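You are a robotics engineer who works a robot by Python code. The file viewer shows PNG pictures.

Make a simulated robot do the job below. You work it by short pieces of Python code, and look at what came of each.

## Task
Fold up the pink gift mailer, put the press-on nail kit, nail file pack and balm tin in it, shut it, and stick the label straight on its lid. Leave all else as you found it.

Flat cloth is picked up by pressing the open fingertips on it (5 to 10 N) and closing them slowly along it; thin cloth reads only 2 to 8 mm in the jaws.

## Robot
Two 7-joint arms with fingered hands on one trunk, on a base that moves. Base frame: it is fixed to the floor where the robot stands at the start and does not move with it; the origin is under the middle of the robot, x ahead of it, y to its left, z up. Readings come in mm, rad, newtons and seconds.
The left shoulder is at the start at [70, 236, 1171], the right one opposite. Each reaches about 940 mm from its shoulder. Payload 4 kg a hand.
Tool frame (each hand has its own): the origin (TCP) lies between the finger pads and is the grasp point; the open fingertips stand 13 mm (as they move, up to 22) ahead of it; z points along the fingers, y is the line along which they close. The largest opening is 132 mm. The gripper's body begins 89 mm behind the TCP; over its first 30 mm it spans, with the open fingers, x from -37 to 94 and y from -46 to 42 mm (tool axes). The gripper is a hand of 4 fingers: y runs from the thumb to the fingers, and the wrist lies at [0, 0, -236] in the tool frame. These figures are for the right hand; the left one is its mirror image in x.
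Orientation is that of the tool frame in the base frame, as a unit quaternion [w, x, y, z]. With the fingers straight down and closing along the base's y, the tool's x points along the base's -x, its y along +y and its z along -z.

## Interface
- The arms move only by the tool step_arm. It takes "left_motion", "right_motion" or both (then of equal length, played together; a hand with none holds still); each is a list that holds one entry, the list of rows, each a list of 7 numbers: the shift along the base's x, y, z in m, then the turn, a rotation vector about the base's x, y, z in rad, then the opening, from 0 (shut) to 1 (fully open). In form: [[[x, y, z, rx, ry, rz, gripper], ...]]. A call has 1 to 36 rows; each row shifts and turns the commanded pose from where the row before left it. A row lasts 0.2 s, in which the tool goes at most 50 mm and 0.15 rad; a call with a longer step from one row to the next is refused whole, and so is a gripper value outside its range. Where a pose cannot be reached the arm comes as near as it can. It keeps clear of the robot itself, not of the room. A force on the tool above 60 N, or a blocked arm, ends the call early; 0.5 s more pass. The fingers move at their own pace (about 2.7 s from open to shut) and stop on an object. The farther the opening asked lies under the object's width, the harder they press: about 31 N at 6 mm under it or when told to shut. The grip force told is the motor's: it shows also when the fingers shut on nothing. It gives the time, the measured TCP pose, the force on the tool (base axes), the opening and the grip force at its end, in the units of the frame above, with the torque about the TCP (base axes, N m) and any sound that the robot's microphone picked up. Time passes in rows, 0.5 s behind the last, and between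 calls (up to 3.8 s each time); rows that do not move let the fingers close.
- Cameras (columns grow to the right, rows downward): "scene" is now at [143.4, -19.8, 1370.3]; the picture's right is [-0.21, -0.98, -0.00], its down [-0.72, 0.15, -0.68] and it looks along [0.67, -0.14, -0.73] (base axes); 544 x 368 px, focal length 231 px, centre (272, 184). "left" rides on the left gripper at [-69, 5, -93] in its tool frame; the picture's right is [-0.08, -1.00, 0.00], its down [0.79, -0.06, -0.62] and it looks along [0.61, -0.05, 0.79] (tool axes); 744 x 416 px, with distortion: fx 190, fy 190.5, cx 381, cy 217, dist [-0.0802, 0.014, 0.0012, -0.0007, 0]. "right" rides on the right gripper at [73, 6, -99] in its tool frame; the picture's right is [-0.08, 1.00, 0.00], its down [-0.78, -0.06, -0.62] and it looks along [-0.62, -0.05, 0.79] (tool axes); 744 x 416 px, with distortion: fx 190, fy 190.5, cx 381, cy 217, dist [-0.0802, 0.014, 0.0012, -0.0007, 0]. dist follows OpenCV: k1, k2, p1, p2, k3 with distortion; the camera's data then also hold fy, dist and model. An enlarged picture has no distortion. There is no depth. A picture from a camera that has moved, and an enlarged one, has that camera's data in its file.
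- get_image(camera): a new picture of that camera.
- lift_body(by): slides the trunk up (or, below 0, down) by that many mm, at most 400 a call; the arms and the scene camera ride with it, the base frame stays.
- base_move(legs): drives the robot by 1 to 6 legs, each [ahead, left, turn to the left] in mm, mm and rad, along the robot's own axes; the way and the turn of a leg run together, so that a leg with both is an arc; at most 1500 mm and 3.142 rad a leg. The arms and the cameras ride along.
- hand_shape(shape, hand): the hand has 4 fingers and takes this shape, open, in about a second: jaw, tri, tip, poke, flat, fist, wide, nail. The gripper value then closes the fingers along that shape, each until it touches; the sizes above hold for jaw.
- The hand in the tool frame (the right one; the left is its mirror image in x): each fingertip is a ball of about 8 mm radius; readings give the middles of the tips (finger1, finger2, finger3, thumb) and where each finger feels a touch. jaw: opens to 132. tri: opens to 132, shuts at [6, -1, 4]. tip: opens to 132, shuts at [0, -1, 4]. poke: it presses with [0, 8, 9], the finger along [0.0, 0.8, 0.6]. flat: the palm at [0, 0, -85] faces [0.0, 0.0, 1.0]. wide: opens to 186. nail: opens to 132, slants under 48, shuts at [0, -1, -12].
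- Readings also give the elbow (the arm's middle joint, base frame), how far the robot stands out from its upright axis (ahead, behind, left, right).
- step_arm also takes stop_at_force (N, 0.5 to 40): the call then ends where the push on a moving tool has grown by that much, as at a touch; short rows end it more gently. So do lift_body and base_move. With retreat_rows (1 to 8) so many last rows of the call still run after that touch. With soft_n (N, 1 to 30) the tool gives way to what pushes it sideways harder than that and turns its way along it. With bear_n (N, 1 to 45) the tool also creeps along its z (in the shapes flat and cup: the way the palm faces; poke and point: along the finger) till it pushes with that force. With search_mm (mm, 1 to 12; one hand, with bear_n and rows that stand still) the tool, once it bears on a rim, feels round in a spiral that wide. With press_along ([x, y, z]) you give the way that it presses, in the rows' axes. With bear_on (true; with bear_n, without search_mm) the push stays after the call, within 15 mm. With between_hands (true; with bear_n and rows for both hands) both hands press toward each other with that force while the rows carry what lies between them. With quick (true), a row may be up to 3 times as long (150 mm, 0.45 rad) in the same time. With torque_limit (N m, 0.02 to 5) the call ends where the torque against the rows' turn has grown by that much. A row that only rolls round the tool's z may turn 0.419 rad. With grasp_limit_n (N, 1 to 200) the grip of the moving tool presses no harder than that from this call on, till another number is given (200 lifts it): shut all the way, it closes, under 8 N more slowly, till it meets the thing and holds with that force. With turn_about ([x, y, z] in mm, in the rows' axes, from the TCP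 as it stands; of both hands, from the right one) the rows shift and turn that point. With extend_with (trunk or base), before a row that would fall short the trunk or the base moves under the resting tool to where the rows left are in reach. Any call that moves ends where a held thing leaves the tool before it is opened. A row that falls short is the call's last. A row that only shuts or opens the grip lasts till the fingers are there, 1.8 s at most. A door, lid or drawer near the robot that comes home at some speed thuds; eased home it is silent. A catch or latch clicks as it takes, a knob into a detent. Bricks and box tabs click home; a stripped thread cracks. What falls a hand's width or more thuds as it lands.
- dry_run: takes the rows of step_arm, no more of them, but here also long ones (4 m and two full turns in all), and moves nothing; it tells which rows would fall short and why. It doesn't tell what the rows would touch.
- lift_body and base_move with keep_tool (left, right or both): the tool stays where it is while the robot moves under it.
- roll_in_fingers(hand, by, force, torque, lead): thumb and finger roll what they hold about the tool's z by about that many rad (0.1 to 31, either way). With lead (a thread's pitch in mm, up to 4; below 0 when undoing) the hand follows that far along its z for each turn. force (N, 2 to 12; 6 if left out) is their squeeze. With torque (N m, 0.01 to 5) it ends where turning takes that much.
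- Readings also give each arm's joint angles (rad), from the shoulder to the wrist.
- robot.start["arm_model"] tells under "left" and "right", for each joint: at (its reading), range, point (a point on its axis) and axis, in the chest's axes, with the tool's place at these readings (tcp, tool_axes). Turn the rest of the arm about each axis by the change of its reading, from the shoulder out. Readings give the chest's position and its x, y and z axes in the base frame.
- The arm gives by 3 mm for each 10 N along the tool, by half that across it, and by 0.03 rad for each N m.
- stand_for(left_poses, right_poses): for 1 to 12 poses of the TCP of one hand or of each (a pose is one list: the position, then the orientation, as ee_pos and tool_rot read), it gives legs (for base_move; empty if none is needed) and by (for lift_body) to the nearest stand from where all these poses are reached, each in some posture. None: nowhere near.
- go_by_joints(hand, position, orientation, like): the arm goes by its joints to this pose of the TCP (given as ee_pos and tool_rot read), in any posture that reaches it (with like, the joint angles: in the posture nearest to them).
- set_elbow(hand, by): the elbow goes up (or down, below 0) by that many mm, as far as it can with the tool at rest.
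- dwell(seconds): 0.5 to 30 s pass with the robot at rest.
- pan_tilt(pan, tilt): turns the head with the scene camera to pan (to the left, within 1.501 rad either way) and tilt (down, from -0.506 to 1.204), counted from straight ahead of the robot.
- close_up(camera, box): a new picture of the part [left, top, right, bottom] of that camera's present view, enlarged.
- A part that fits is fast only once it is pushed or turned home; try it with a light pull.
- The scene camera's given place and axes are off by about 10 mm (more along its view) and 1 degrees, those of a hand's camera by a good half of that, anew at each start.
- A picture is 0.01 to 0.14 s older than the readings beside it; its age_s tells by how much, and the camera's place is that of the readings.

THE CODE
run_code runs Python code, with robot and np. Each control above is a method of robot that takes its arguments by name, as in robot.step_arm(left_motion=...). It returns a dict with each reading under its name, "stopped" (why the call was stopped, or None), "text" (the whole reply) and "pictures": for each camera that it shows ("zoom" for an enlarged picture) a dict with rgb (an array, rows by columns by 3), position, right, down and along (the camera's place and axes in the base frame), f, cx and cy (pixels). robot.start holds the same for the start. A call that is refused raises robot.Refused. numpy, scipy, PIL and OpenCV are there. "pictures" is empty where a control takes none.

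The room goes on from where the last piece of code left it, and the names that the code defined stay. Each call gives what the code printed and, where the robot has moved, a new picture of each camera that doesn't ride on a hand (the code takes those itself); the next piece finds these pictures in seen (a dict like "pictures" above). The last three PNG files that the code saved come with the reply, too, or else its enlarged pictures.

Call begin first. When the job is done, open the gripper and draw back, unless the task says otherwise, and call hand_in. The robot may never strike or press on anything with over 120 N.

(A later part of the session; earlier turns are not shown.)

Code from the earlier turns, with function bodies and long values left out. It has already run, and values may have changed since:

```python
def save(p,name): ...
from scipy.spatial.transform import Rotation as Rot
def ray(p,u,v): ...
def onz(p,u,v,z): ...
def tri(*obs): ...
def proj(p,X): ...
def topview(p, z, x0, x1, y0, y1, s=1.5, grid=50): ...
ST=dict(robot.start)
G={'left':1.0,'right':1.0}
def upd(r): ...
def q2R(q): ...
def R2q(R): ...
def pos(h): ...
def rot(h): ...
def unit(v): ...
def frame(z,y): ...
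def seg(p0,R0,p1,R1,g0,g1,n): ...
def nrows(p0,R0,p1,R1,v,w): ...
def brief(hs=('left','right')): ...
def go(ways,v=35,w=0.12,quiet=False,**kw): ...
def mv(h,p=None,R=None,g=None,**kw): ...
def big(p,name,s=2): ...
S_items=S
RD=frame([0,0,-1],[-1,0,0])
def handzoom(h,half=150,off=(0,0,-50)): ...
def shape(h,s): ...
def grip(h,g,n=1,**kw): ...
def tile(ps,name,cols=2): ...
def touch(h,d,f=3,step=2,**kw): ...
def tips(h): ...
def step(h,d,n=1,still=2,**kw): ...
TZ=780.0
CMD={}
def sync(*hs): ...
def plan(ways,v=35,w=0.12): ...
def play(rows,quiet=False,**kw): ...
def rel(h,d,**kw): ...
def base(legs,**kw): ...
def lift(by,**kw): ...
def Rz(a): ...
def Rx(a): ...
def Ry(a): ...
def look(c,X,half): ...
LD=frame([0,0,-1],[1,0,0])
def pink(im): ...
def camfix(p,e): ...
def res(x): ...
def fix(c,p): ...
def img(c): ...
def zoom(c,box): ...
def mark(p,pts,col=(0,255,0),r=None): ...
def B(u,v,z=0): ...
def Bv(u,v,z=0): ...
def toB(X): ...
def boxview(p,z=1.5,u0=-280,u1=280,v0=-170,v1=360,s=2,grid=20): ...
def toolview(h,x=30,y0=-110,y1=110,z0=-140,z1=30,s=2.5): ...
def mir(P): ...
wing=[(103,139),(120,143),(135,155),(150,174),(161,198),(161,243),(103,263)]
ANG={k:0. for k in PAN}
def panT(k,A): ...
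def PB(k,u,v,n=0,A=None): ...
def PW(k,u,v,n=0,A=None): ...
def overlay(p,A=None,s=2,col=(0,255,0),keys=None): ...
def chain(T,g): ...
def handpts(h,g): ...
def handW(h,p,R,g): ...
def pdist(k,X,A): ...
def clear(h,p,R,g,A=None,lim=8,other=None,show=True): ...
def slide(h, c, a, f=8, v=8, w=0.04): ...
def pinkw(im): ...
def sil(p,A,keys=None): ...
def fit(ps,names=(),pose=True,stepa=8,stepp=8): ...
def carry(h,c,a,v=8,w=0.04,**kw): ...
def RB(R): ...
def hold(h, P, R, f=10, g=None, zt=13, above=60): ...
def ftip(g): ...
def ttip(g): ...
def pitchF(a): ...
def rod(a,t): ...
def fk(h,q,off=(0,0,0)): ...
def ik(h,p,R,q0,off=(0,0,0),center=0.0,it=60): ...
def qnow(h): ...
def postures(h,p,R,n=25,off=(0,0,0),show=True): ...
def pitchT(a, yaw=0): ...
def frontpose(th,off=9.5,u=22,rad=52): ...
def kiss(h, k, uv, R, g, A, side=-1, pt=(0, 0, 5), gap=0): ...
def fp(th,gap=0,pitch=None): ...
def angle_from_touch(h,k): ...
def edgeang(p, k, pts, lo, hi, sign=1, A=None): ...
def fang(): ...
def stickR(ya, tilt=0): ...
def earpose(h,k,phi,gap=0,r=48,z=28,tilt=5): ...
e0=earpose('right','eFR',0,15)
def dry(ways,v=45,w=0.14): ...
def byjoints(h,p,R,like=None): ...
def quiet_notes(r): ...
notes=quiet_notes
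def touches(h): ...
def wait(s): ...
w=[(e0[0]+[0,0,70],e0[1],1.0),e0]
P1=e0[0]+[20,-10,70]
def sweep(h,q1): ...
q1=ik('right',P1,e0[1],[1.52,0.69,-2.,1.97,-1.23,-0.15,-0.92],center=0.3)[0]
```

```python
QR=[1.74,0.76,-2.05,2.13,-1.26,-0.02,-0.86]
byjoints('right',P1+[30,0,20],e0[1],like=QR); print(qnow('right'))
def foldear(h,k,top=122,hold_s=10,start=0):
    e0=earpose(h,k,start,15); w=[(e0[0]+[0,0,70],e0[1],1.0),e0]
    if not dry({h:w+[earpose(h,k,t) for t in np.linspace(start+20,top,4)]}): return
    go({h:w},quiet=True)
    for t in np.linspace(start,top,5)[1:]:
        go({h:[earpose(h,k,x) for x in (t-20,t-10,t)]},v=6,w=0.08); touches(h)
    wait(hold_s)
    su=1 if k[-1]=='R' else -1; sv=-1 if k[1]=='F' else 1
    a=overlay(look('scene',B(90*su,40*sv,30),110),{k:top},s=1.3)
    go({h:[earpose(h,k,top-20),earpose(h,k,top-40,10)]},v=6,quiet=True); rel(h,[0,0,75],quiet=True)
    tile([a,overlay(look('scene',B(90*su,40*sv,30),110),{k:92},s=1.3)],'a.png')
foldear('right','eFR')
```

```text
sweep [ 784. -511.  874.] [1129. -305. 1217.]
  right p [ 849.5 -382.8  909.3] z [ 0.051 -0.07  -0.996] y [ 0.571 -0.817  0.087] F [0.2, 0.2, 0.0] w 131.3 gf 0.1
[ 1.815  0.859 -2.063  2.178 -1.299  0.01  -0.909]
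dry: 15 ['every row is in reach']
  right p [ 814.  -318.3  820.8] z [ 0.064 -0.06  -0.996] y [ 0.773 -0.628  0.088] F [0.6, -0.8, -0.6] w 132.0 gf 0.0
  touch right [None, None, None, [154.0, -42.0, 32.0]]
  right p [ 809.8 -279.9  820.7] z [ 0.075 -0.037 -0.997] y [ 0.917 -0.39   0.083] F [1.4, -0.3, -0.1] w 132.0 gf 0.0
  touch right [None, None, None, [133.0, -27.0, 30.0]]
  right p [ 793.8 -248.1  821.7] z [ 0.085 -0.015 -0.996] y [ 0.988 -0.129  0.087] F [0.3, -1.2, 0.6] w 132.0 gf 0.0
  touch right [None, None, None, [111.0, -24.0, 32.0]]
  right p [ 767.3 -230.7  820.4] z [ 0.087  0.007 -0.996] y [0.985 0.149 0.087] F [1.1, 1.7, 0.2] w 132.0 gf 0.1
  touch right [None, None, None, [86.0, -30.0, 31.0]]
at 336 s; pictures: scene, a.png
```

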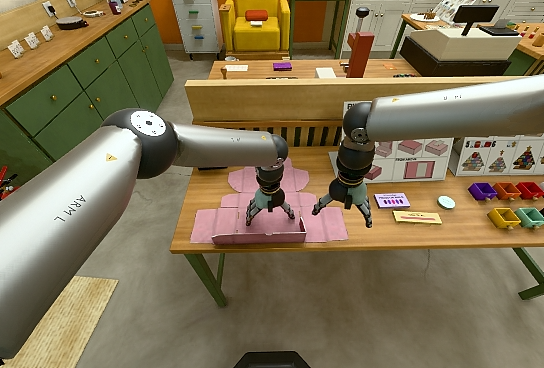

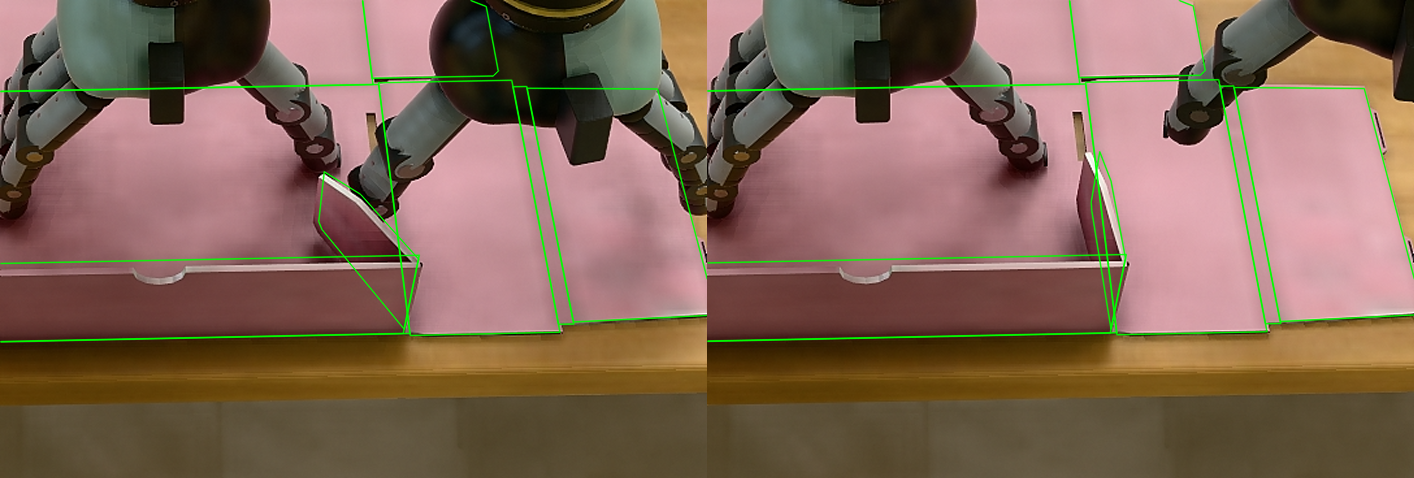

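```python
ANG['eFR']=98; ANG['front']=90
S=img('scene'); Si=fix('scene',S_items)
bl=tri((S,339,184),(Si,204,262)); tl=tri((S,345,102),(Si,198,164)); print(bl,tl)
BL,TL=bl[0],tl[0]
def obst(h,p,R,g):
    n,X,r=handW(h,p,R,g); d=unit(TL-BL); d[0]=0; L=np.linalg.norm((TL-BL)[1:]); nn=np.array([0,-d[2],d[1]])
    dx=np.maximum(0,min(BL[0],TL[0])-8-X[:,0]); df=np.maximum(0,(X-BL)@nn); dt=np.maximum(0,(X-BL)@d-L)
    db=np.sqrt(dx**2+df**2+dt**2)-r
    lo=np.array([300,15,780]);hi=np.array([430,180,850]); dd=np.linalg.norm(np.maximum(0,np.maximum(lo-X,X-hi)),axis=1)-r
    return dict(board=round(db.min()),disp=round(dd.min()))
pv=np.array([-254,63,0.]); ax=unit([-0.459,-0.888,0])
def tiltT(a):
    Rt=Rot.from_rotvec(Bv(*ax)*np.radians(a)).as_matrix(); o=B(*pv); return Rt,o-Rt@o
Rt,tt=tiltT(8); print('wing',toB(Rt@B(135,195)+tt),'grip',toB(Rt@B(45,-69,50)+tt))
def wingpose(th,off=9.5,u=135,v=195,lidb=0):
    yaw=np.interp(th,[10,50,90,105],[55,80,97,100]); pit=np.interp(th,[10,40,90],[30,22,10]); roll=np.interp(th,[10,90],[0,80])
    R=pitchT(pit,yaw); R=Rot.from_rotvec(R[:,2]*-np.radians(roll)).as_matrix()@R
    T=PW('wR',u,v,-off,{'back':th,'lid':lidb}); return T-R@ttip(0.6),R,0.6
oth=(B(0,-15,14),RB(LD),1.0)
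for th in (10,25,45,70,90,100):
    P=wingpose(th); print(th,toB(P[0]).round(),(P[1][:,1]).round(2),obst('right',*P)); clear('right',*P,{'back':th},other=oth,lim=12); clear('left',*oth,{'back':th})
P=wingpose(10); 
for back in (0,30,60):
    p=P[0]-back*unit(P[1][:,2]*[1,1,0]); clear('right',Rt.T@(p-tt),Rt.T@P[1],0.6,lim=15)
```

```text
(array([871.862, -44.264, 782.089]), [1.2, 1.2]) (array([ 867.234,  101.963, 1043.434]), [0.4, 0.4])
wing [132.536 196.273  39.658] grip [ 35.998 -64.347  94.915]
10 [118. 207.  58.] [-0.41  0.29  0.87] {'board': 51, 'disp': 245}
   clear right {'wR': ('th_m', -10), 'table': ('th_tip', 5)}
   clear left {'base': ('f1_tip', -1), 'table': ('f1_tip', 0)}
25 [114. 183.  90.] [-0.49 -0.05  0.87] {'board': 62, 'disp': 255}
   clear right {'wR': ('th_m', -10)}
   clear left {'base': ('f1_tip', -1), 'table': ('f1_tip', 0)}
45 [118. 140. 122.] [-0.41 -0.49  0.77] {'board': 85, 'disp': 288}
   clear right {'wR': ('th_m', -6)}
   clear left {'base': ('f1_tip', -1), 'table': ('f1_tip', 0)}
70 [131.  79. 141.] [-0.15 -0.86  0.48] {'board': 115, 'disp': 319}
   clear right {'wR': ('th_tip', 0)}
   clear left {'base': ('f1_tip', -1), 'table': ('f1_tip', 0)}
90 [143.  31. 136.] [ 0.09 -0.98  0.17] {'board': 139, 'disp': 337}
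   clear right {'wR': ('th_tip', 0)}
   clear left {'base': ('f1_tip', -1), 'table': ('f1_tip', 0)}
100 [145.   9. 136.] [ 0.13 -0.98  0.17] {'board': 154, 'disp': 348}
   clear right {'wR': ('th_tip', 0)}
   clear left {'base': ('f1_tip', -1), 'lid': ('wrist', 6), 'tuck': ('wrist', -2), 'table': ('f1_tip', 0)}
   clear right {'wR': ('th_m', 13), 'table': ('th_tip', -35)}
   clear right {'table': ('th_tip', -39)}
   clear right {'table': ('th_tip', -43)}
at 336 s; pictures: none, as the robot has not moved
```

```python
sync('left'); rel('left',[0,0,110],quiet=True)
Rw=stickR(-90)
go({'left':[(B(30,-40,130),Rw,0.5),(B(40,-69.5,110),Rw,0.3)]})
P=wingpose(10,u=128); P=(np.r_[P[0][:2],P[0][2]-(P[0]+P[1]@ttip(0.6))[2]+TZ+12],P[1],0.6); dW=unit(P[1][:,2]*[1,1,0]); Pw=P
w=[([850,-200,930],RB(Rz(0)@frame([0,0,-1],[0,1,0])),0.8),([830,-130,900],pitchT(60,55),0.6),(P[0]-dW*75+[0,0,40],P[1],0.6)]
dry({'right':w+[P]+[wingpose(t,u=128) for t in (25,45,70,90,100)]})
print(qnow('right'))
for t in (10,45,90): print(t); postures('right',*wingpose(t,u=128)[:2])
```

```text
off target left [ -0.8  -2.7 -12.5] 0.014
  left p [ 636.7 -291.5  879.2] z [ 0.008  0.01  -1.   ] y [-0.002 -1.    -0.01 ] F [0.6, -0.7, -0.2] w 43.4 gf 14.4
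  off target left [ -2.214  -2.68  -10.8  ] 0.013
dry: 32 ['right hand would fall short: row 7, 8, 9, 10, 11, 12, 13, 14, 15, 16, 17, 18, 19, 20, 21, 22, 23, 24, 25, 26, 27, 28, 29, 30, 31, 32 (row 7: joint 3, 7 at its end (1 is at the shoulder); short by 7.0 mm and 0.122 rad; another posture of the arm reaches the last pose; with extend_with the robot looks for a place from which the rows are in reach)']
[ 1.827  0.546 -2.145  1.751 -1.185  0.122 -1.765]
10
   q [ 1.07  0.52 -1.47  0.89 -0.33  0.41  0.99] margin 0.86 elbow [ 978. -430. 1120.]
   q [ 0.9   0.42 -0.88  0.77 -0.75  0.23  0.52] margin 0.72 elbow [ 951. -441. 1081.]
   q [ 0.83  0.29 -0.43  0.65 -0.96 -0.02  0.18] margin 0.50 elbow [ 921. -441. 1064.]
   q [ 0.79  0.1   0.26  0.57 -1.06 -0.53 -0.28] margin 0.40 elbow [ 876. -444. 1047.]
   q [ 0.78 -0.07  0.75  0.65 -0.97 -0.94 -0.64] margin 0.33 elbow [ 829. -448. 1038.]
   q [ 1.34 -0.05  2.36  0.57  1.06 -0.54  2.95] margin 0.05 elbow [ 838. -375. 1168.]
   q [ 0.93 -0.38  1.27  0.92 -0.1  -1.35 -1.71] margin 0.02 elbow [ 732. -436. 1077.]
45
   q [ 1.17  0.62 -1.59  0.96 -0.35  0.86  0.28] margin 0.92 elbow [1010. -433. 1151.]
   q [ 1.06  0.54 -1.2   0.81 -0.85  0.76 -0.14] margin 0.61 elbow [ 987. -431. 1127.]
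   q [ 0.96  0.04  1.25  0.32 -1.34 -1.44 -1.34] margin 0.13 elbow [ 877. -421. 1078.]
   q [ 1.23  0.    1.49  0.28  1.35 -1.38  2.44] margin 0.12 elbow [ 865. -382. 1154.]
90
   q [ 1.15  0.65 -1.6   0.91 -0.73  1.29 -0.99] margin 0.72 elbow [1019. -441. 1148.]
   q [ 1.18  0.71 -1.78  1.02 -0.2   1.29 -0.56] margin 0.72 elbow [1036. -450. 1156.]
at 341 s; pictures: scene
```

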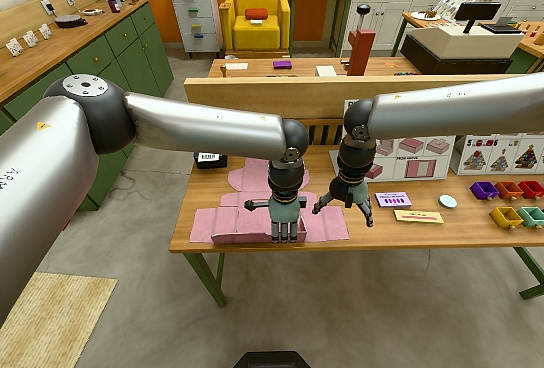

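```python
wait(0.5); sync(); brief()
w=[([850,-200,930],stickR(-80),0.8),([850,-200,930],stickR(180),0.6),([830,-130,900],pitchT(60,60),0.6),(P[0]-dW*75+[0,0,40],P[1],0.6)]
if dry({'right':w+[P]+[wingpose(t,u=128) for t in (25,45,70,90,100)]}):
    go({'right':w})
    mv('left',B(40,-69.5,52),Rw,v=10)
    grip('left',0,2,grasp_limit_n=25); touches('left'); brief(['left'])
```

```text
left p [ 636.6 -291.5  879.2] z [ 0.006  0.01  -1.   ] y [-0.004 -1.    -0.01 ] F [0.1, -0.8, -1.0] w 38.4 gf 0.0
  right p [ 809.6 -257.7  894.1] z [ 0.082 -0.022 -0.996] y [ 0.973 -0.213  0.084] F [0.6, -0.5, 0.7] w 131.7 gf 0.1
dry: 36 ['every row is in reach']
  right p [769.1 -55.6 876.9] z [-0.718  0.488 -0.496] y [-0.405  0.287  0.868] F [-0.1, 0.9, 0.3] w 78.2 gf 0.0
  left p [ 639.8 -289.5  830.5] z [ 0.002  0.004 -1.   ] y [ 0.002 -1.    -0.004] F [-0.2, -0.8, -0.4] w 40.1 gf 0.1
left grip 0 [[-23.2, 5.6, 4.8], [0.3, 5.7, 5.5], [23.1, 5.1, 3.4], [-0.2, -8.5, 3.0]] w 0.1 gf 25.1
  touch left [[19.0, -69.0, 46.0], [40.0, -69.0, 45.0], [65.0, -71.0, 46.0], [41.0, -67.0, 47.0]]
  left p [ 639.8 -289.   830.4] z [ 0.002  0.002 -1.   ] y [ 0.004 -1.    -0.002] F [-0.1, 0.1, 0.6] w 0.1 gf 25.1
at 354 s; pictures: scene
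```

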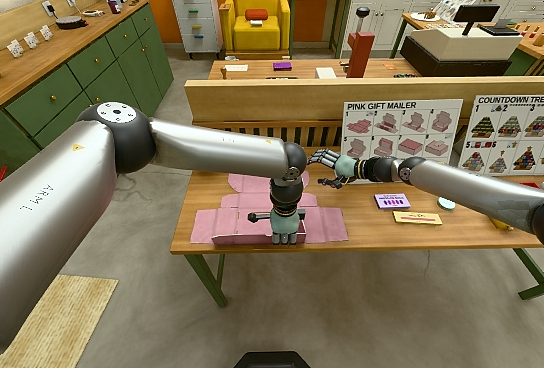

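```python
mv('right',P[0]-dW*62+[0,0,3],quiet=True)
L0p,L0R=CMD['left']
def tl_(a): Rt,tt=tiltT(a); return (Rt@L0p+tt,Rt@L0R)
go({'left':[tl_(a) for a in (2,4,6,8.5)]},v=5)
Rt,tt=tiltT(8.5)
pr=img('right'); ps=look('scene',B(140,150,20),120)
pts=[Rt@B(u,v,1)+tt for u,v in wing]
tile([mark(ps,pts),mark(pr,pts)],'a.png'); print(toB(tips('right')))
```

```text
left p [ 630.9 -283.2  878.9] z [ 0.13  -0.063 -0.989] y [ 0.004 -0.998  0.064] F [-0.6, -0.2, -0.8] w 0.0 gf 25.3
[[123.816 166.537  98.139]
 [136.821 185.27   98.872]
 [150.193 204.711  98.162]
 [177.018 158.263  15.97 ]]
at 358 s; pictures: scene, a.png
```

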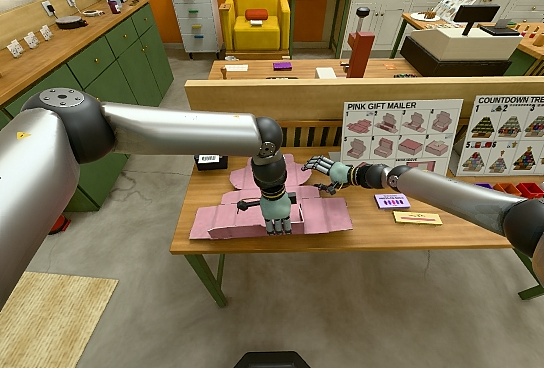

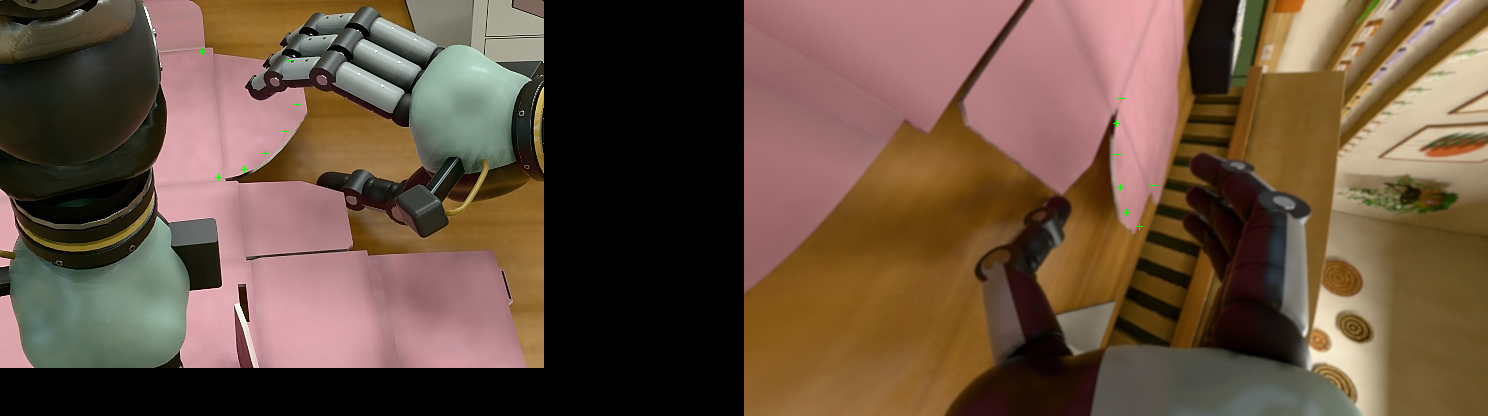

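```python
mv('right',P[0]+[0,0,1],v=8); touches('right'); print(toB(tips('right'))[3])
go({'left':[tl_(a) for a in (6,4,2,0.2)]},v=5); touches('right')
grip('left',0.3,3); rel('left',[0,0,75],quiet=True)
mv('left',B(0,-15,125),RB(LD),1.0,quiet=True); wait(0.5)
ANG['back']=8
ps=look('scene',B(40,60,20),220); pr=img('right')
tile([overlay(ps,s=1.4),overlay(pr,s=1)],'a.png')
```

```text
right p [706.9 -12.2 837.5] z [-0.716  0.489 -0.498] y [-0.406  0.288  0.867] F [-0.3, -0.6, -0.7] w 78.2 gf 0.1
  touch right None
[125.685 195.203  13.411]
  left p [ 639.6 -289.1  831.5] z [ 0.006  0.    -1.   ] y [ 0. -1.  0.] F [0.6, 0.6, 0.9] w 0.0 gf 24.7
  touch right [None, None, None, [151.0, 176.0, 33.0]]
left grip 0.3 [[-22.7, 27.1, 6.1], [-0.2, 26.7, 4.6], [22.8, 26.9, 4.9], [-0.2, -29.1, 4.1]] w 39.1 gf 0.1
at 370 s; pictures: scene, a.png
```

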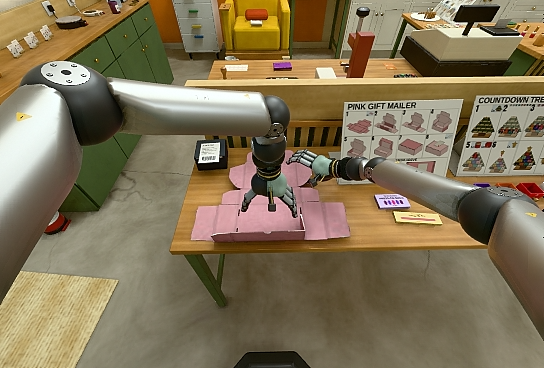

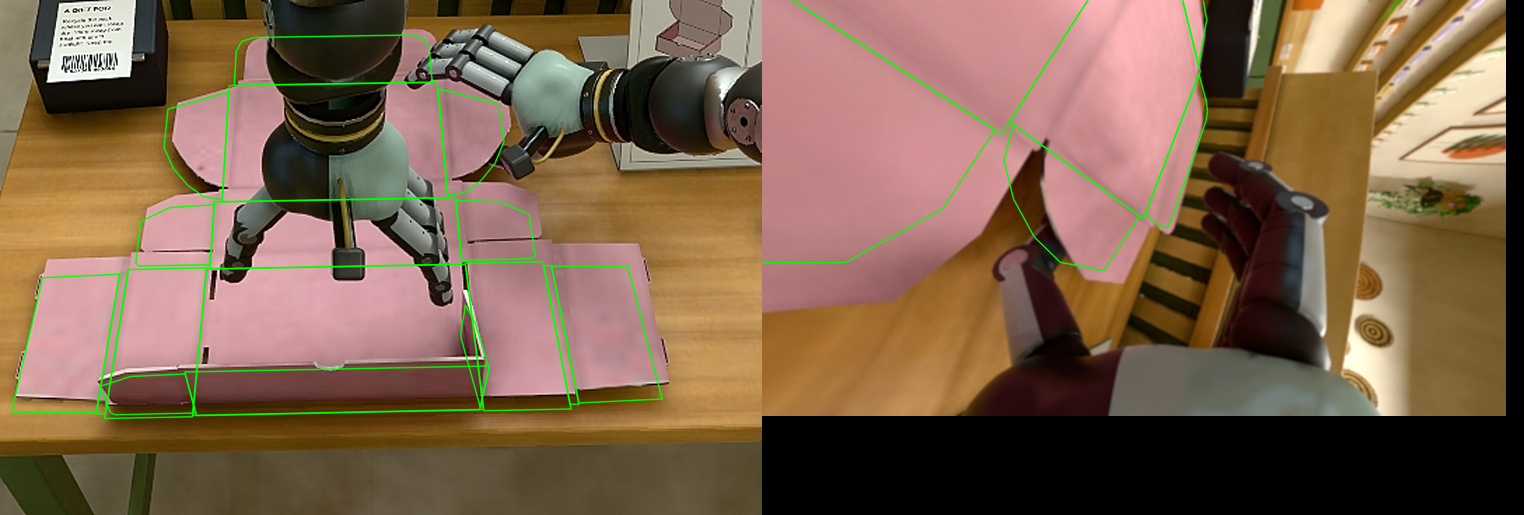

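```python
sync('left')
go({'left':[(B(3,-8,40),RB(LD))]},quiet=True)
touch('left',[0,0,-30],8,quiet=True)
play({'left':[[0,0,0,0,0,0,1.0]]*4},bear_n=25,bear_on=True,press_along=[0,0,-1]); touches('right')
ps=look('scene',B(0,60,20),240); ANG['back']=10; fit([ps],['back','lid','wR'])
save({'rgb':overlay(ps,s=1.6)},'a.png'); print(toB(tips('right'))[3])
```

```text
! stopped in row 15 (left hand): the force on the tool changed by as much as was asked; the commanded pose now lies on the row's line, as far along as the tool got
  STOPPED
  left p [ 602.5 -226.8  793.8] z [ 0.01   0.007 -1.   ] y [1.    0.007 0.01 ] F [-3.2, -2.9, 26.9] w 131.6 gf 0.2
  touch right [None, None, None, [149.0, 175.0, 32.0]]
fit [ 599.357 -210.795] -1.19 {'back': 11.0, 'lid': -2.8, 'wR': 11.3}
[121.301 188.472  12.92 ]
at 376 s; pictures: scene, a.png
```

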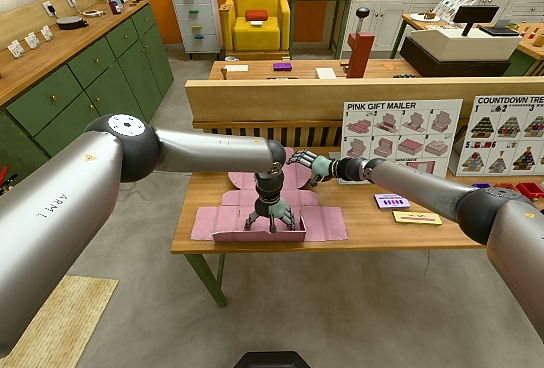

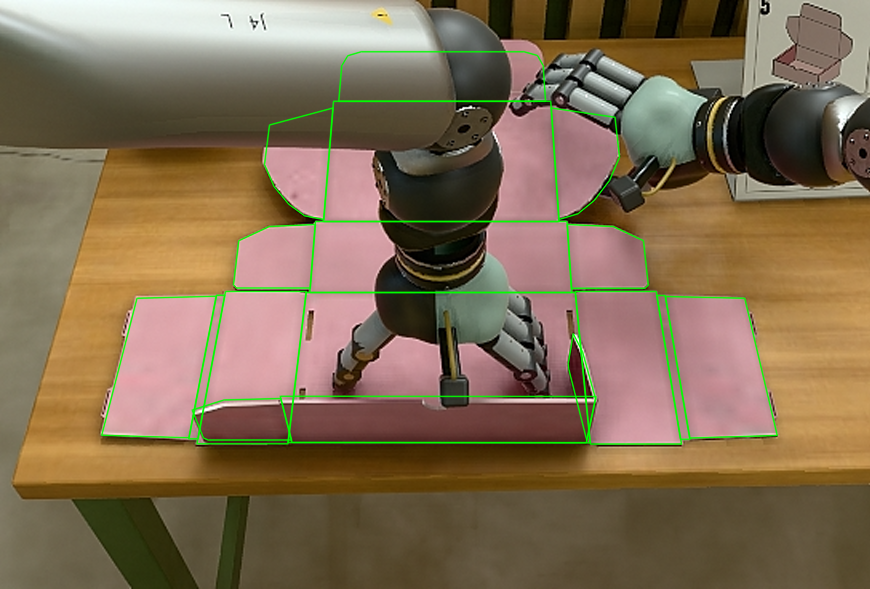

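```python
ANG.update(lid=0,wR=0)
wp=lambda t: wingpose(t,u=118,v=186)
for ts in ((18,25,35),(45,55,65)):
    go({'right':[wp(t) for t in ts]},v=6,w=0.06); touches('right'); print(ST['left_force'])
ANG.update(back=55,lid=10,wR=15)
ps=look('scene',B(0,60,60),240); pl=img('left'); fit([ps],['back','lid','wR'],pose=False)
tile([overlay(ps,s=1.4),overlay(pl,s=1)],'a.png')
```

```text
right p [699.  -57.6 883.4] z [-0.865  0.318 -0.388] y [-0.475 -0.272  0.837] F [0.9, 0.3, -2.7] w 78.8 gf 0.0
  touch right [None, None, None, [132.0, 159.0, 74.0]]
[-3.8, -2.6, 25.1]
  right p [ 710.4 -127.   911.7] z [-0.961  0.071 -0.268] y [-0.214 -0.805  0.554] F [0.2, 2.4, -1.0] w 77.9 gf 0.1
  touch right [None, None, None, [114.0, 118.0, 106.0]]
[-2.5, -2.4, 25.4]
fit [ 599.357 -210.795] -1.19 {'back': 58.7, 'lid': 11.2, 'wR': 14.9}
at 382 s; pictures: scene, a.png
```

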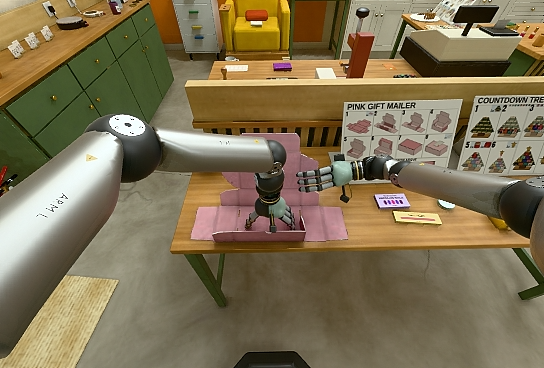

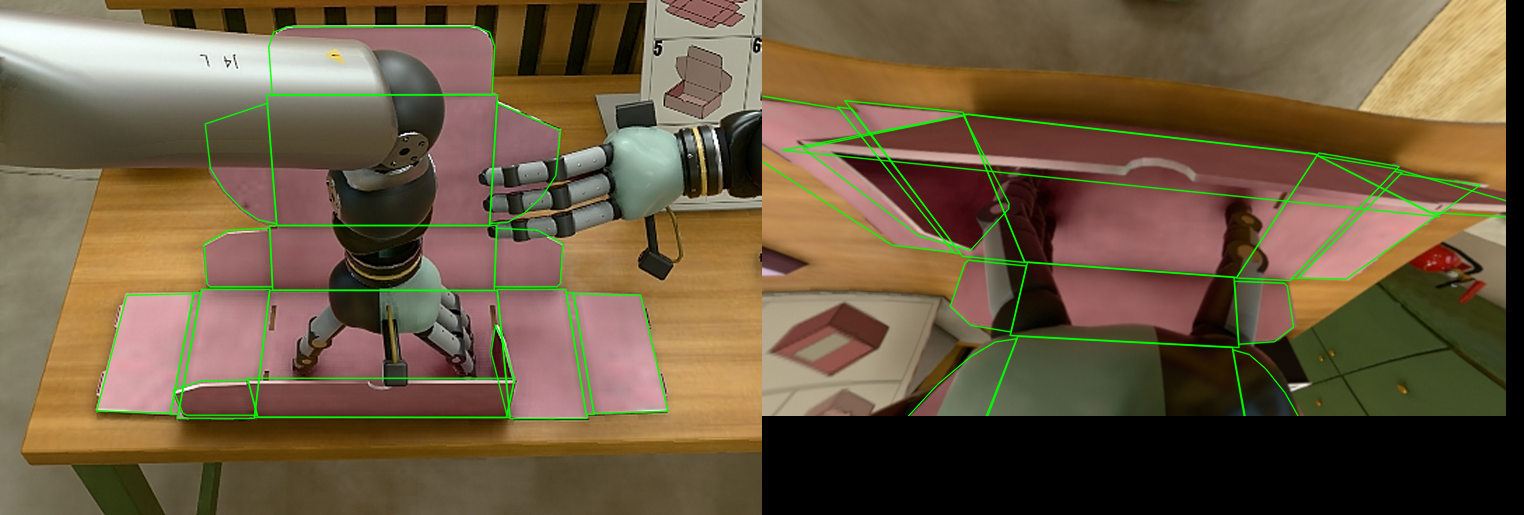

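```python
ANG.update(lid=0,wR=0)
go({'right':[wp(t) for t in (75,85,93,100)]},v=6,w=0.06); touches('right'); print(ST['left_force'])
wait(20)
ANG.update(back=92,lid=10,wR=15)
ps=look('scene',B(0,60,90),240); pr=img('right'); fit([ps],['back','lid','wR'],pose=False); a=overlay(ps,s=1.2)
ANG.update(lid=0,wR=0)
go({'right':[wp(t) for t in (90,80,70,60)]},v=8,w=0.08); touches('right')
ANG.update(back=70,lid=4,wR=5)
ps=look('scene',B(0,60,90),240); pr=img('right'); fit([ps],['back','lid','wR'],pose=False)
tile([a,overlay(ps,s=1.2)],'a.png')
```

```text
right p [ 725.6 -201.6  907.4] z [-0.975 -0.139 -0.173] y [ 0.11  -0.979  0.17 ] F [-1.3, 2.3, 0.0] w 78.4 gf 0.1
  touch right [None, None, None, [114.0, 52.0, 117.0]]
[-1.4, -1.0, 26.3]
fit [ 599.357 -210.795] -1.19 {'back': 96.2, 'lid': 11.4, 'wR': 2.5}
  right p [ 709.3 -112.2  907.9] z [-0.95   0.108 -0.294] y [-0.274 -0.739  0.616] F [0.2, -0.1, -0.3] w 78.8 gf 0.1
  touch right None
fit [ 599.357 -210.795] -1.19 {'back': 72.2, 'lid': 2.5, 'wR': 10.3}
at 409 s; pictures: scene, a.png
```

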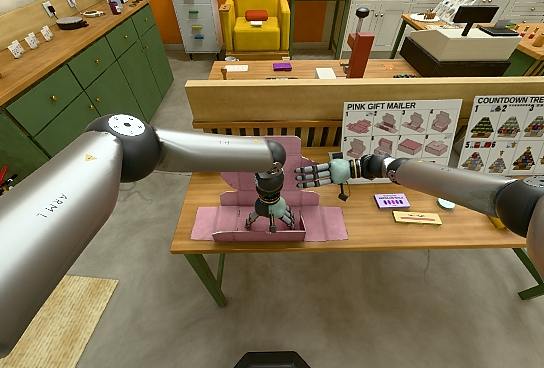

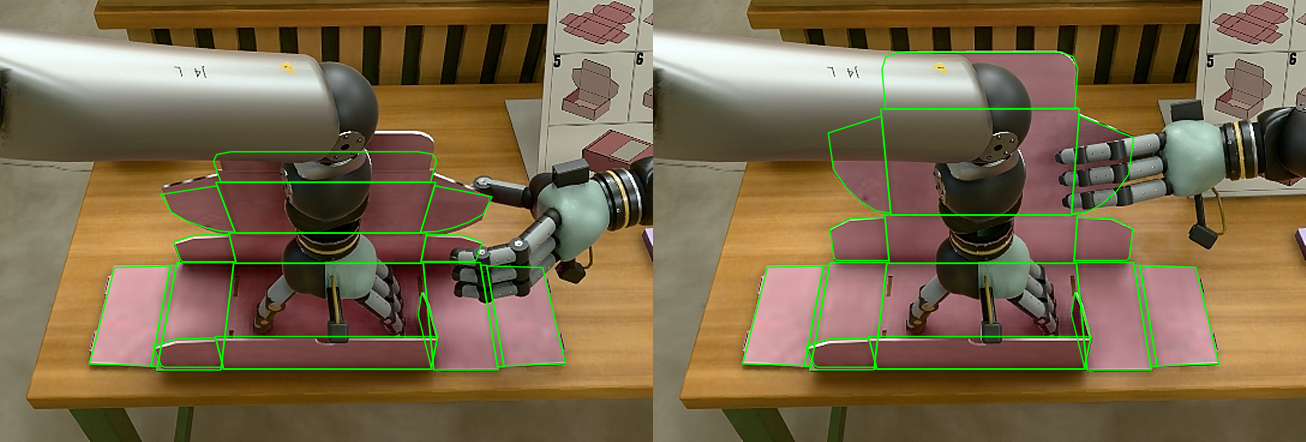

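```python
ANG.update(lid=2,wR=5,back=72)
def bp(th,gap=0,yaw=122,pit=45,u=80): return kiss('right','back',(u,69+46),pitchT(pit,yaw),0.03,{'back':th},gap=gap)
RLt=RB(Rx(14)@Ry(-2)@LD)
oth=(B(3,-12,19),RLt,1.0)
clear('left',*oth,{'back':114},lim=15)
n,X,r=handW('left',*oth); print([(a,toB(x).round()) for a,x in zip(n,X) if 'tip' in a])
for yaw,pit in ((122,45),(135,50)):
  print(yaw,pit)
  for th in (72,90,114):
    P=bp(th,0,yaw,pit); print(th,toB(P[0]).round(),obst('right',*P)); clear('right',*P,{'back':th},other=oth,lim=12)
  postures('right',*bp(90,0,yaw,pit)[:2])
```

```text
clear left {'base': ('f1_tip', 1), 'front': ('f1_p', 10), 'lid': ('wrist', -7), 'tuck': ('wrist', -20), 'table': ('f1_tip', 3)}
[('f1_tip', array([ 77., -34.,  11.])), ('f2_tip', array([ 77., -11.,  17.])), ('f3_tip', array([77., 11., 22.])), ('th_tip', array([-73., -10.,  13.]))]
122 45
72 [ 83. 125.  35.] {'board': 28, 'disp': 240}
   clear right {'back': ('f1_m', 0), 'lid': ('f1_m', -3), 'wR': ('f1_p', 0)}
90 [ 83. 104.  51.] {'board': 51, 'disp': 248}
   clear right {'back': ('f1_d', 0), 'lid': ('f1_d', 0), 'wR': ('f1_m', 8)}
114 [83. 77. 58.] {'board': 77, 'disp': 260}
   clear right {'back': ('f1_tip', 0), 'lid': ('f1_d', 2), 'wR': ('f1_d', 11)}
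135 50
72 [ 82. 125.  36.] {'board': 43, 'disp': 238}
   clear right {'back': ('f1_m', 0), 'lid': ('f1_m', -4), 'wR': ('f1_p', 1)}
90 [ 82. 105.  51.] {'board': 60, 'disp': 246}
   clear right {'back': ('f1_d', 0), 'lid': ('f1_d', 0), 'wR': ('f1_m', 7)}
114 [82. 77. 58.] {'board': 83, 'disp': 260}
   clear right {'back': ('f1_tip', 0), 'lid': ('f1_d', 2), 'eBR': ('f1_tip', 12), 'wR': ('f1_d', 8)}
at 409 s; pictures: none, as the robot has not moved
```

```python
go({'right':[(CMD['right'][0]+[110,-10,10],None)]},quiet=True); grip('right',0.03,2)
def release(h,up=40):
    sync(h); rel(h,[0,0,up],quiet=True,v=15); wait(0.5); sync(h)
release('left',30)
base([[105,0,0]],keep_tool='both'); upd(robot.pan_tilt(pan=0,tilt=0.95))
def bp(th,gap=0,yaw=125,pit=42,u=80): return kiss('right','back',(u,69+38),pitchT(pit,yaw),0.03,{'back':th},gap=gap)
for th in (72,90,114):
    P=bp(th); print(th,toB(P[0]).round(),obst('right',*P)); clear('right',*P,{'back':th},other=oth,lim=12); postures('right',*P[:2])
P=bp(72,12)
w=[(P[0]+[120,-20,70],pitchT(30,100),0.03),(P[0]+[70,5,20],pitchT(40,115),0.03),P]
cur=(CMD['right'][0],CMD['right'][1])
def checkpath(h,ways,A=None,other=None,lim=6,n=4):
    p0,R0=CMD[h]; g0=G[h]; worst={}
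    for i,t in enumerate(ways):
        t=tuple(t)+(None,)*(3-len(t)); p1=p0 if t[0] is None else np.array(t[0],float); R1=R0 if t[1] is None else t[1]; g1=g0 if t[2] is None else t[2]
        rv=Rot.from_matrix(R1@R0.T).as_rotvec()
        for s_ in np.linspace(0,1,n+1)[1:]:
            P=(p0+(p1-p0)*s_,Rot.from_rotvec(rv*s_).as_matrix()@R0,g0+(g1-g0)*s_)
            o=clear(h,*P,A,lim=lim,other=other,show=False); o.update({k:('',v) for k,v in obst(h,*P).items() if v<20})
            for k,v in o.items():
                if k not in worst or v[-1]<worst[k][-1]: worst[k]=(i,)+tuple(v)
        p0,R0,g0=p1,R1,g1
    print('  path',h,worst); return worst
checkpath('right',w); dry({'right':w+[bp(90),bp(114)]}); dry({'left':[oth]})
```

```text
right grip 0.03 [[22.7, 9.8, 4.9], [0.4, 10.1, 5.1], [-23.3, 10.0, 5.6], [0.3, -11.8, 4.1]] w 4.1 gf 0.1
  off target left [ -2.4  -1.2 -11.5] 0.003
base [590.6, -678.1, 1.571] None
72 [ 83. 122.  28.] {'board': 13, 'disp': 242}
   clear right {'back': ('f1_m', 0), 'lid': ('f1_m', -2), 'eBR': ('f1_m', 11), 'wR': ('f1_m', 1), 'table': ('th_tip', 9)}
   q [ 1.32  0.14 -2.37  0.53 -0.53  1.34  0.38] margin 0.20 elbow [ 861. -274. 1174.]
   q [ 0.86 -0.18  0.8   0.58 -0.42 -1.94 -1.95] margin 0.06 elbow [ 792. -329. 1071.]
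90 [ 83. 104.  42.] {'board': 33, 'disp': 249}
   clear right {'back': ('f1_d', 0), 'lid': ('f1_m', 0), 'wR': ('f1_m', 7)}
   q [ 1.37  0.21 -2.21  0.66 -0.85  1.21  0.13] margin 0.36 elbow [ 879. -271. 1192.]
   q [ 1.1  -0.12  0.44  0.12  1.16 -1.82  2.93] margin 0.07 elbow [ 803. -284. 1149.]
   q [ 0.99  0.03  0.87  0.09 -1.15 -1.8  -1.26] margin 0.06 elbow [ 868. -304. 1108.]
114 [83. 80. 50.] {'board': 56, 'disp': 259}
   clear right {'back': ('f1_tip', 0), 'lid': ('f1_d', 5)}
   q [ 1.36  0.31 -2.03  0.83 -1.02  1.02  0.04] margin 0.45 elbow [ 912. -276. 1197.]
  path right {'board': (2, '', -2), 'table': (2, 'th_tip', 5)}
dry: 13 ['every row is in reach']
dry: 2 ['every row is in reach']
at 420 s; pictures: scene
```

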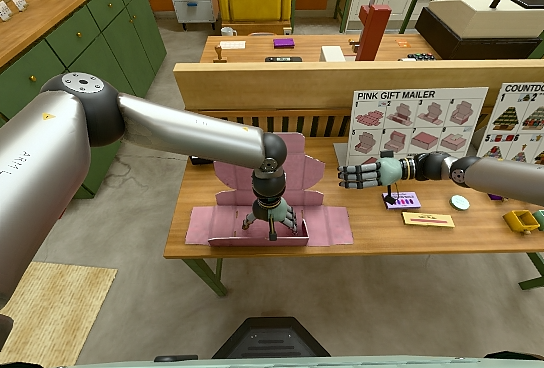

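```python
def bp(th,gap=0,u=78):
    return kiss('right','back',(u,69+np.interp(th,[72,114],[42,38])),pitchT(45,np.interp(th,[72,100],[106,122])),0.03,{'back':th},gap=gap)
P=bp(72,8)
w=[(P[0]+[130,-30,80],pitchT(30,92),0.03),(P[0]+[80,0,30],pitchT(42,98),0.03),P]
o=checkpath('right',w)
for th in (72,90,114):
    Q=bp(th); print(th,toB(Q[0]).round(),obst('right',*Q)); clear('right',*Q,{'back':th},other=oth,lim=12)
if dry({'right':w+[bp(90),bp(114)]}) and 'board' not in o:
    mv('left',oth[0]+[0,0,10],oth[1],quiet=True)
    touch('left',[0,0,-25],4,quiet=True)
    play({'left':[[0,0,0,0,0,0,1.0]]*4},bear_n=32,bear_on=True,press_along=[0,0,-1]); touches('left')
    go({'right':w},v=20); touches('right')
    for ts in ((80,90),(98,105),(110,115)):
        go({'right':[bp(t) for t in ts]},v=4,w=0.05); touches('right'); print(ST['left_force'])
    ANG.update(back=114,lid=-10)
    ps=look('scene',B(0,60,90),240); pl=img('left'); tile([overlay(ps,s=1.4),overlay(pl,s=1)],'a.png')
```

```text
path right {'wR': (2, 'cam', -5), 'lid': (2, 'f1_m', 3)}
72 [ 81. 125.  31.] {'board': 55, 'disp': 241}
   clear right {'back': ('f1_m', 0), 'lid': ('f1_m', -4), 'wR': ('cam', -4)}
90 [ 81. 105.  45.] {'board': 58, 'disp': 247}
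   clear right {'back': ('f1_d', 0), 'lid': ('f1_m', 0), 'wR': ('cam', 1)}
114 [81. 81. 50.] {'board': 71, 'disp': 257}
   clear right {'back': ('f1_tip', 0), 'lid': ('f1_d', 4)}
dry: 14 ['every row is in reach']
  ! stopped in row 9 (left hand): the force on the tool changed by as much as was asked; the commanded pose now lies on the row's line, as far along as the tool got
  STOPPED
  left p [ 604.7 -223.   797.4] z [ 0.047  0.234 -0.971] y [ 0.999 -0.033  0.04 ] F [-2.7, -2.9, 32.6] w 131.3 gf 0.0
  touch left [[86.0, -37.0, 3.0], None, None, [-79.0, -14.0, 4.0]]
  right p [683.  -79.7 809.5] z [-0.688 -0.182 -0.702] y [-0.68  -0.176  0.712] F [-0.3, -0.3, -0.1] w 4.1 gf 0.2
  touch right None
  right p [ 681.5 -108.   824.8] z [-0.641 -0.303 -0.705] y [-0.639 -0.297  0.709] F [0.4, 1.6, -1.3] w 4.0 gf 0.0
  touch right [[81.0, 69.0, 70.0], None, None, None]
[-3.6, -0.3, 31.5]
  right p [ 681.4 -122.3  830.7] z [-0.609 -0.366 -0.704] y [-0.604 -0.361  0.71 ] F [-0.1, 2.4, -0.4] w 4.1 gf 0.1
  touch right [[82.0, 58.0, 45.0], None, None, None]
[-0.2, -1.2, 32.2]
  right p [ 682.2 -130.6  831.8] z [-0.609 -0.364 -0.705] y [-0.603 -0.365  0.709] F [0.6, 5.8, 0.9] w 4.0 gf 0.0
  touch right [[84.0, 50.0, 47.0], None, None, None]
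[-3.4, -1.1, 32.8]
at 434 s; pictures: scene, a.png
```

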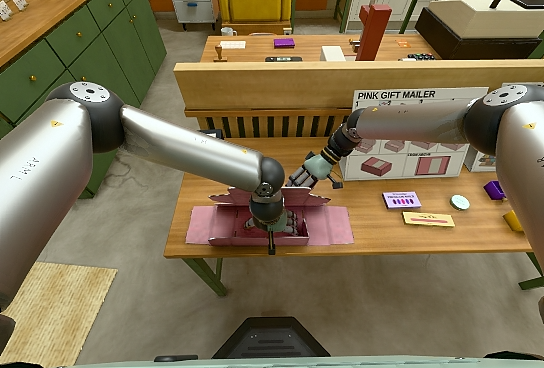

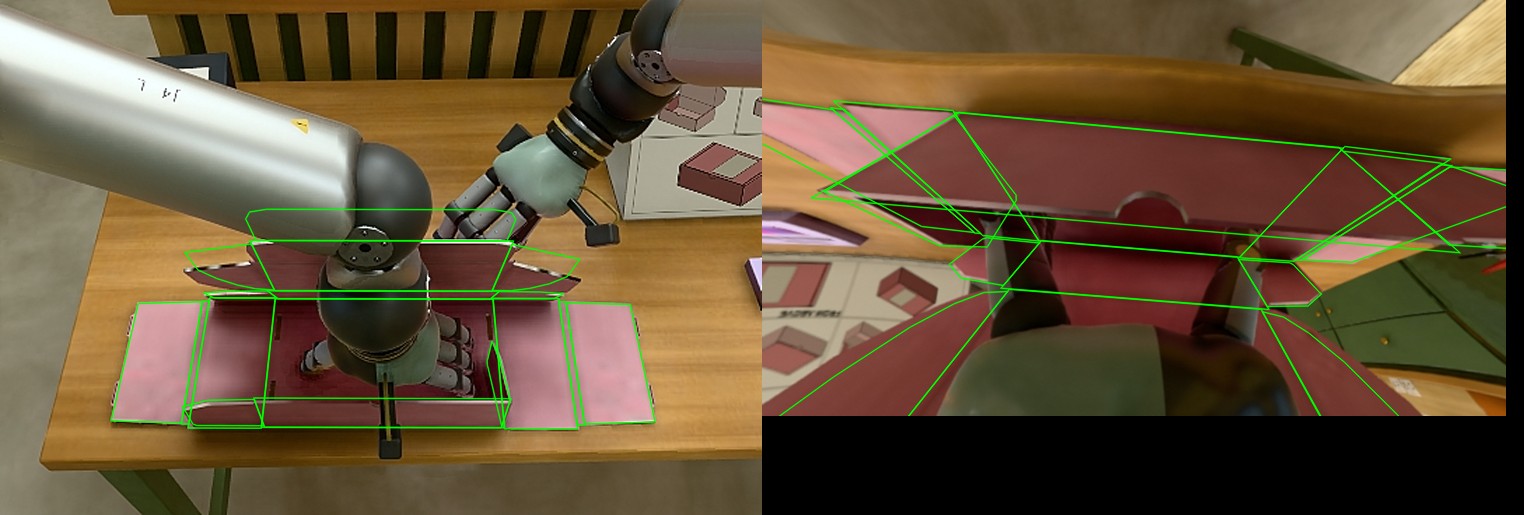

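```python
wait(15)
ANG.update(back=90,lid=0)
go({'right':[bp(100),bp(85,5),(bp(80,10)[0]+[60,0,20],pitchT(42,100))]},v=8,quiet=True)
go({'right':[(CMD['right'][0]+[70,-20,70],pitchT(40,92))]},quiet=True)
ps=look('scene',B(0,60,110),240); pr=img('right'); fit([ps,pr],['back','lid','wR'])
tile([overlay(ps,s=1.4),overlay(pr,s=1)],'a.png')
```

```text
fit [ 596.736 -210.523] -1.08 {'back': 89.9, 'lid': -0.1, 'wR': 10.7}
at 453 s; pictures: scene, a.png
```

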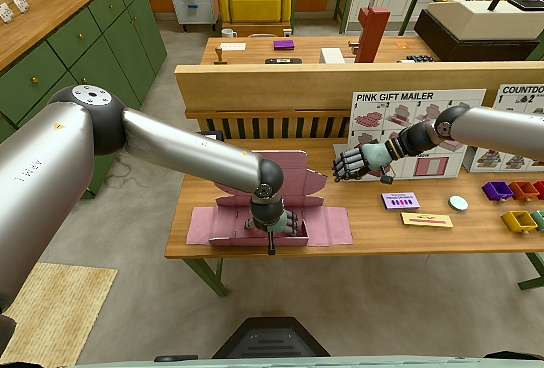

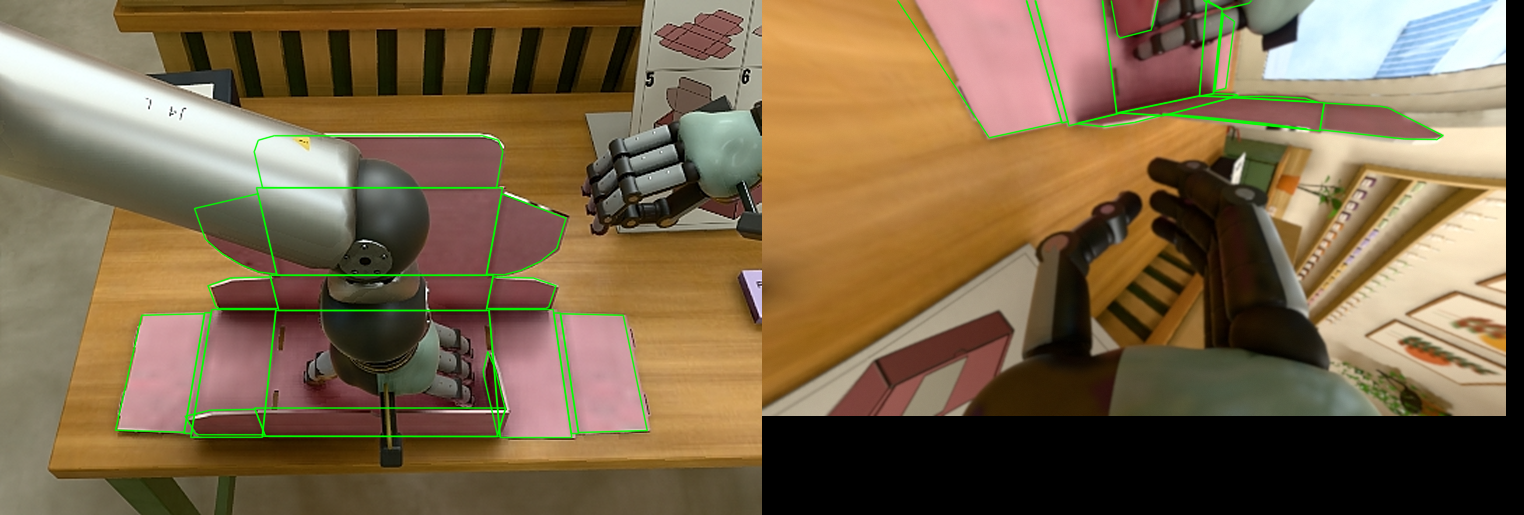

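```python
def earpose(h,k,phi,gap=0,r=46,z=26,tilt=3,a0=None):
    su=1 if k[-1]=='R' else -1; sv=-1 if k[1]=='F' else 1
    a=np.interp(phi,[0,125],[A0,100])
    y=np.array([su*np.sin(np.radians(a)),sv*np.cos(np.radians(a))]); R=stickR(np.degrees(np.arctan2(y[1],y[0])),tilt)
    return kiss(h,k,(su*(110+r),sv*(69+z)),R,1.0,{k:phi},pt=ttip(1.0),gap=gap)
oth=(pos('left'),rot('left'),1.0)
for A0 in (20,70):
  print('A0',A0)
  for t in (0,30,60,90,118):
    Q=earpose('right','eBR',t); print(t,obst('right',*Q),clear('right',*Q,{'eBR':t},other=oth,lim=12,show=False),clear('left',*oth,{'eBR':t},show=False).get('eBR'))
  postures('right',*earpose('right','eBR',0)[:2]); postures('right',*earpose('right','eBR',118)[:2])
print(qnow('right'))
```

```text
A0 20
0 {'board': 21, 'disp': 276} {'eBR': ('th_tip', 0)} None
30 {'board': 11, 'disp': 310} {'eBR': ('th_tip', 0)} None
60 {'board': 41, 'disp': 336} {'eBR': ('th_tip', 0), 'wR': ('palm', -6)} None
90 {'board': 89, 'disp': 344} {'eBR': ('th_tip', 0), 'wR': ('palm', -15), 'other': ('th_tip', 'f3_tip', 23)} None
118 {'board': 129, 'disp': 325} {'eBR': ('th_tip', 0), 'wR': ('wrist', -1), 'other': ('th_tip', 'f3_d', 4)} ('f3_d', -6)
   q [ 0.46 -0.04 -0.08  1.37 -0.11 -1.78  0.56] margin 0.22 elbow [ 817. -428.  989.]
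   q [ 0.49  0.02 -0.29  1.33  0.56 -1.8   0.07] margin 0.21 elbow [ 829. -418.  995.]
   q [ 1.28  0.42 -1.57  1.12 -1.33 -0.23  2.61] margin 0.14 elbow [ 946. -293. 1193.]
   q [ 0.65  0.04 -0.54  1.09  1.4  -1.88 -0.58] margin 0.07 elbow [ 830. -376. 1028.]
   q [ 1.49  0.54 -1.98  1.72 -1.19 -0.15 -1.85] margin 0.28 elbow [ 985. -298. 1249.]
   q [ 0.13 -0.05 -0.12  1.82 -0.21 -1.97  2.  ] margin 0.03 elbow [ 813. -534.  947.]
   q [ 0.17  0.12 -0.35  1.82  0.31 -1.98  1.73] margin 0.03 elbow [ 863. -522.  950.]
A0 70
0 {'board': 25, 'disp': 349} {'eBR': ('th_tip', 0)} None
30 {'board': 61, 'disp': 358} {'eBR': ('th_tip', 0)} None
60 {'board': 95, 'disp': 356} {'eBR': ('th_tip', 0), 'wR': ('palm', 3)} None
90 {'board': 120, 'disp': 344} {'eBR': ('th_tip', 0), 'wR': ('palm', -3), 'other': ('th_tip', 'f3_tip', 23)} None
118 {'board': 135, 'disp': 325} {'eBR': ('th_tip', 0), 'wR': ('palm', 2), 'other': ('th_tip', 'f3_d', 4)} ('f3_d', -6)
   q [ 1.54  0.52 -2.06  1.42 -1.1   0.   -2.56] margin 0.37 elbow [ 982. -295. 1262.]
   q [ 0.35  0.08 -0.19  1.54  0.31 -1.88  1.1 ] margin 0.13 elbow [ 856. -461.  972.]
   q [ 1.49  0.54 -1.97  1.73 -1.19 -0.15 -1.79] margin 0.27 elbow [ 986. -299. 1249.]
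   q [ 0.16  0.13 -0.37  1.82  0.33 -1.98  1.78] margin 0.02 elbow [ 865. -523.  950.]
[ 1.522  0.929 -2.03   1.414 -0.545  0.782  0.721]
at 453 s; pictures: none, as the robot has not moved
```

```python
def earpose(h,k,phi,gap=0,r=46,z=26,tilt=3):
    su=1 if k[-1]=='R' else -1; sv=-1 if k[1]=='F' else 1
    a=np.interp(phi,[0,100],[72,120]) if sv>0 else np.interp(phi,[0,125],[35,100])
    y=np.array([su*np.sin(np.radians(a)),sv*np.cos(np.radians(a))]); R=stickR(np.degrees(np.arctan2(y[1],y[0])),tilt)
    return kiss(h,k,(su*(110+r),sv*(69+z)),R,1.0,{k:phi},pt=ttip(1.0),gap=gap)
release('left',25)
mv('left',B(-25,-5,40),RB(LD),0.6,quiet=True); grip('left',0.6,2)
hold('left',(-25,-5),RB(LD),18,above=20); touches('left')
e0=earpose('right','eBR',0,14)
w=[([860,-230,930],RB(RD),0.3),([860,-260,930],stickR(-90),0.6),([850,-230,900],stickR(0),1.0),(e0[0]+[70,-60,40],e0[1],1.0),(e0[0]+[35,0,10],e0[1],1.0),e0]
oth=(pos('left'),rot('left'),0.6)
o=checkpath('right',w,other=oth)
for t in (0,30,60,90,118):
    Q=earpose('right','eBR',t); print(t,obst('right',*Q),clear('right',*Q,{'eBR':t},other=oth,lim=12,show=False))
dry({'right':w+[earpose('right','eBR',t) for t in (40,80,118)]})
```

```text
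off target left [ -1.7  -0.8 -12.7] 0.009
left grip 0.6 [[-22.8, 46.9, 5.2], [-0.6, 46.9, 4.6], [23.3, 46.8, 4.9], [-0.5, -50.5, 4.2]] w 79.8 gf 0.0
  ! stopped in row 4 (left hand): the force on the tool changed by as much as was asked; the commanded pose now lies on the row's line, as far along as the tool got
  STOPPED
  left p [ 570.9 -215.9  797.9] z [ 0.011 -0.    -1.   ] y [ 1.    -0.02   0.011] F [-2.8, -1.8, 17.5] w 78.1 gf 0.1
  touch left [[23.0, -29.0, 4.0], [24.0, -6.0, 4.0], [24.0, 17.0, 5.0], [-81.0, -6.0, 4.0]]
  path right {'board': (5, '', 17)}
0 {'board': 29, 'disp': 349} {'eBR': ('th_tip', 0)}
30 {'board': 82, 'disp': 358} {'eBR': ('th_tip', 0)}
60 {'board': 121, 'disp': 356} {'eBR': ('th_tip', 0), 'wR': ('palm', 11)}
90 {'board': 153, 'disp': 344} {'eBR': ('th_tip', 0)}
118 {'board': 165, 'disp': 325} {'eBR': ('th_tip', 0)}
dry: 36 ['every row is in reach']
at 461 s; pictures: scene
```

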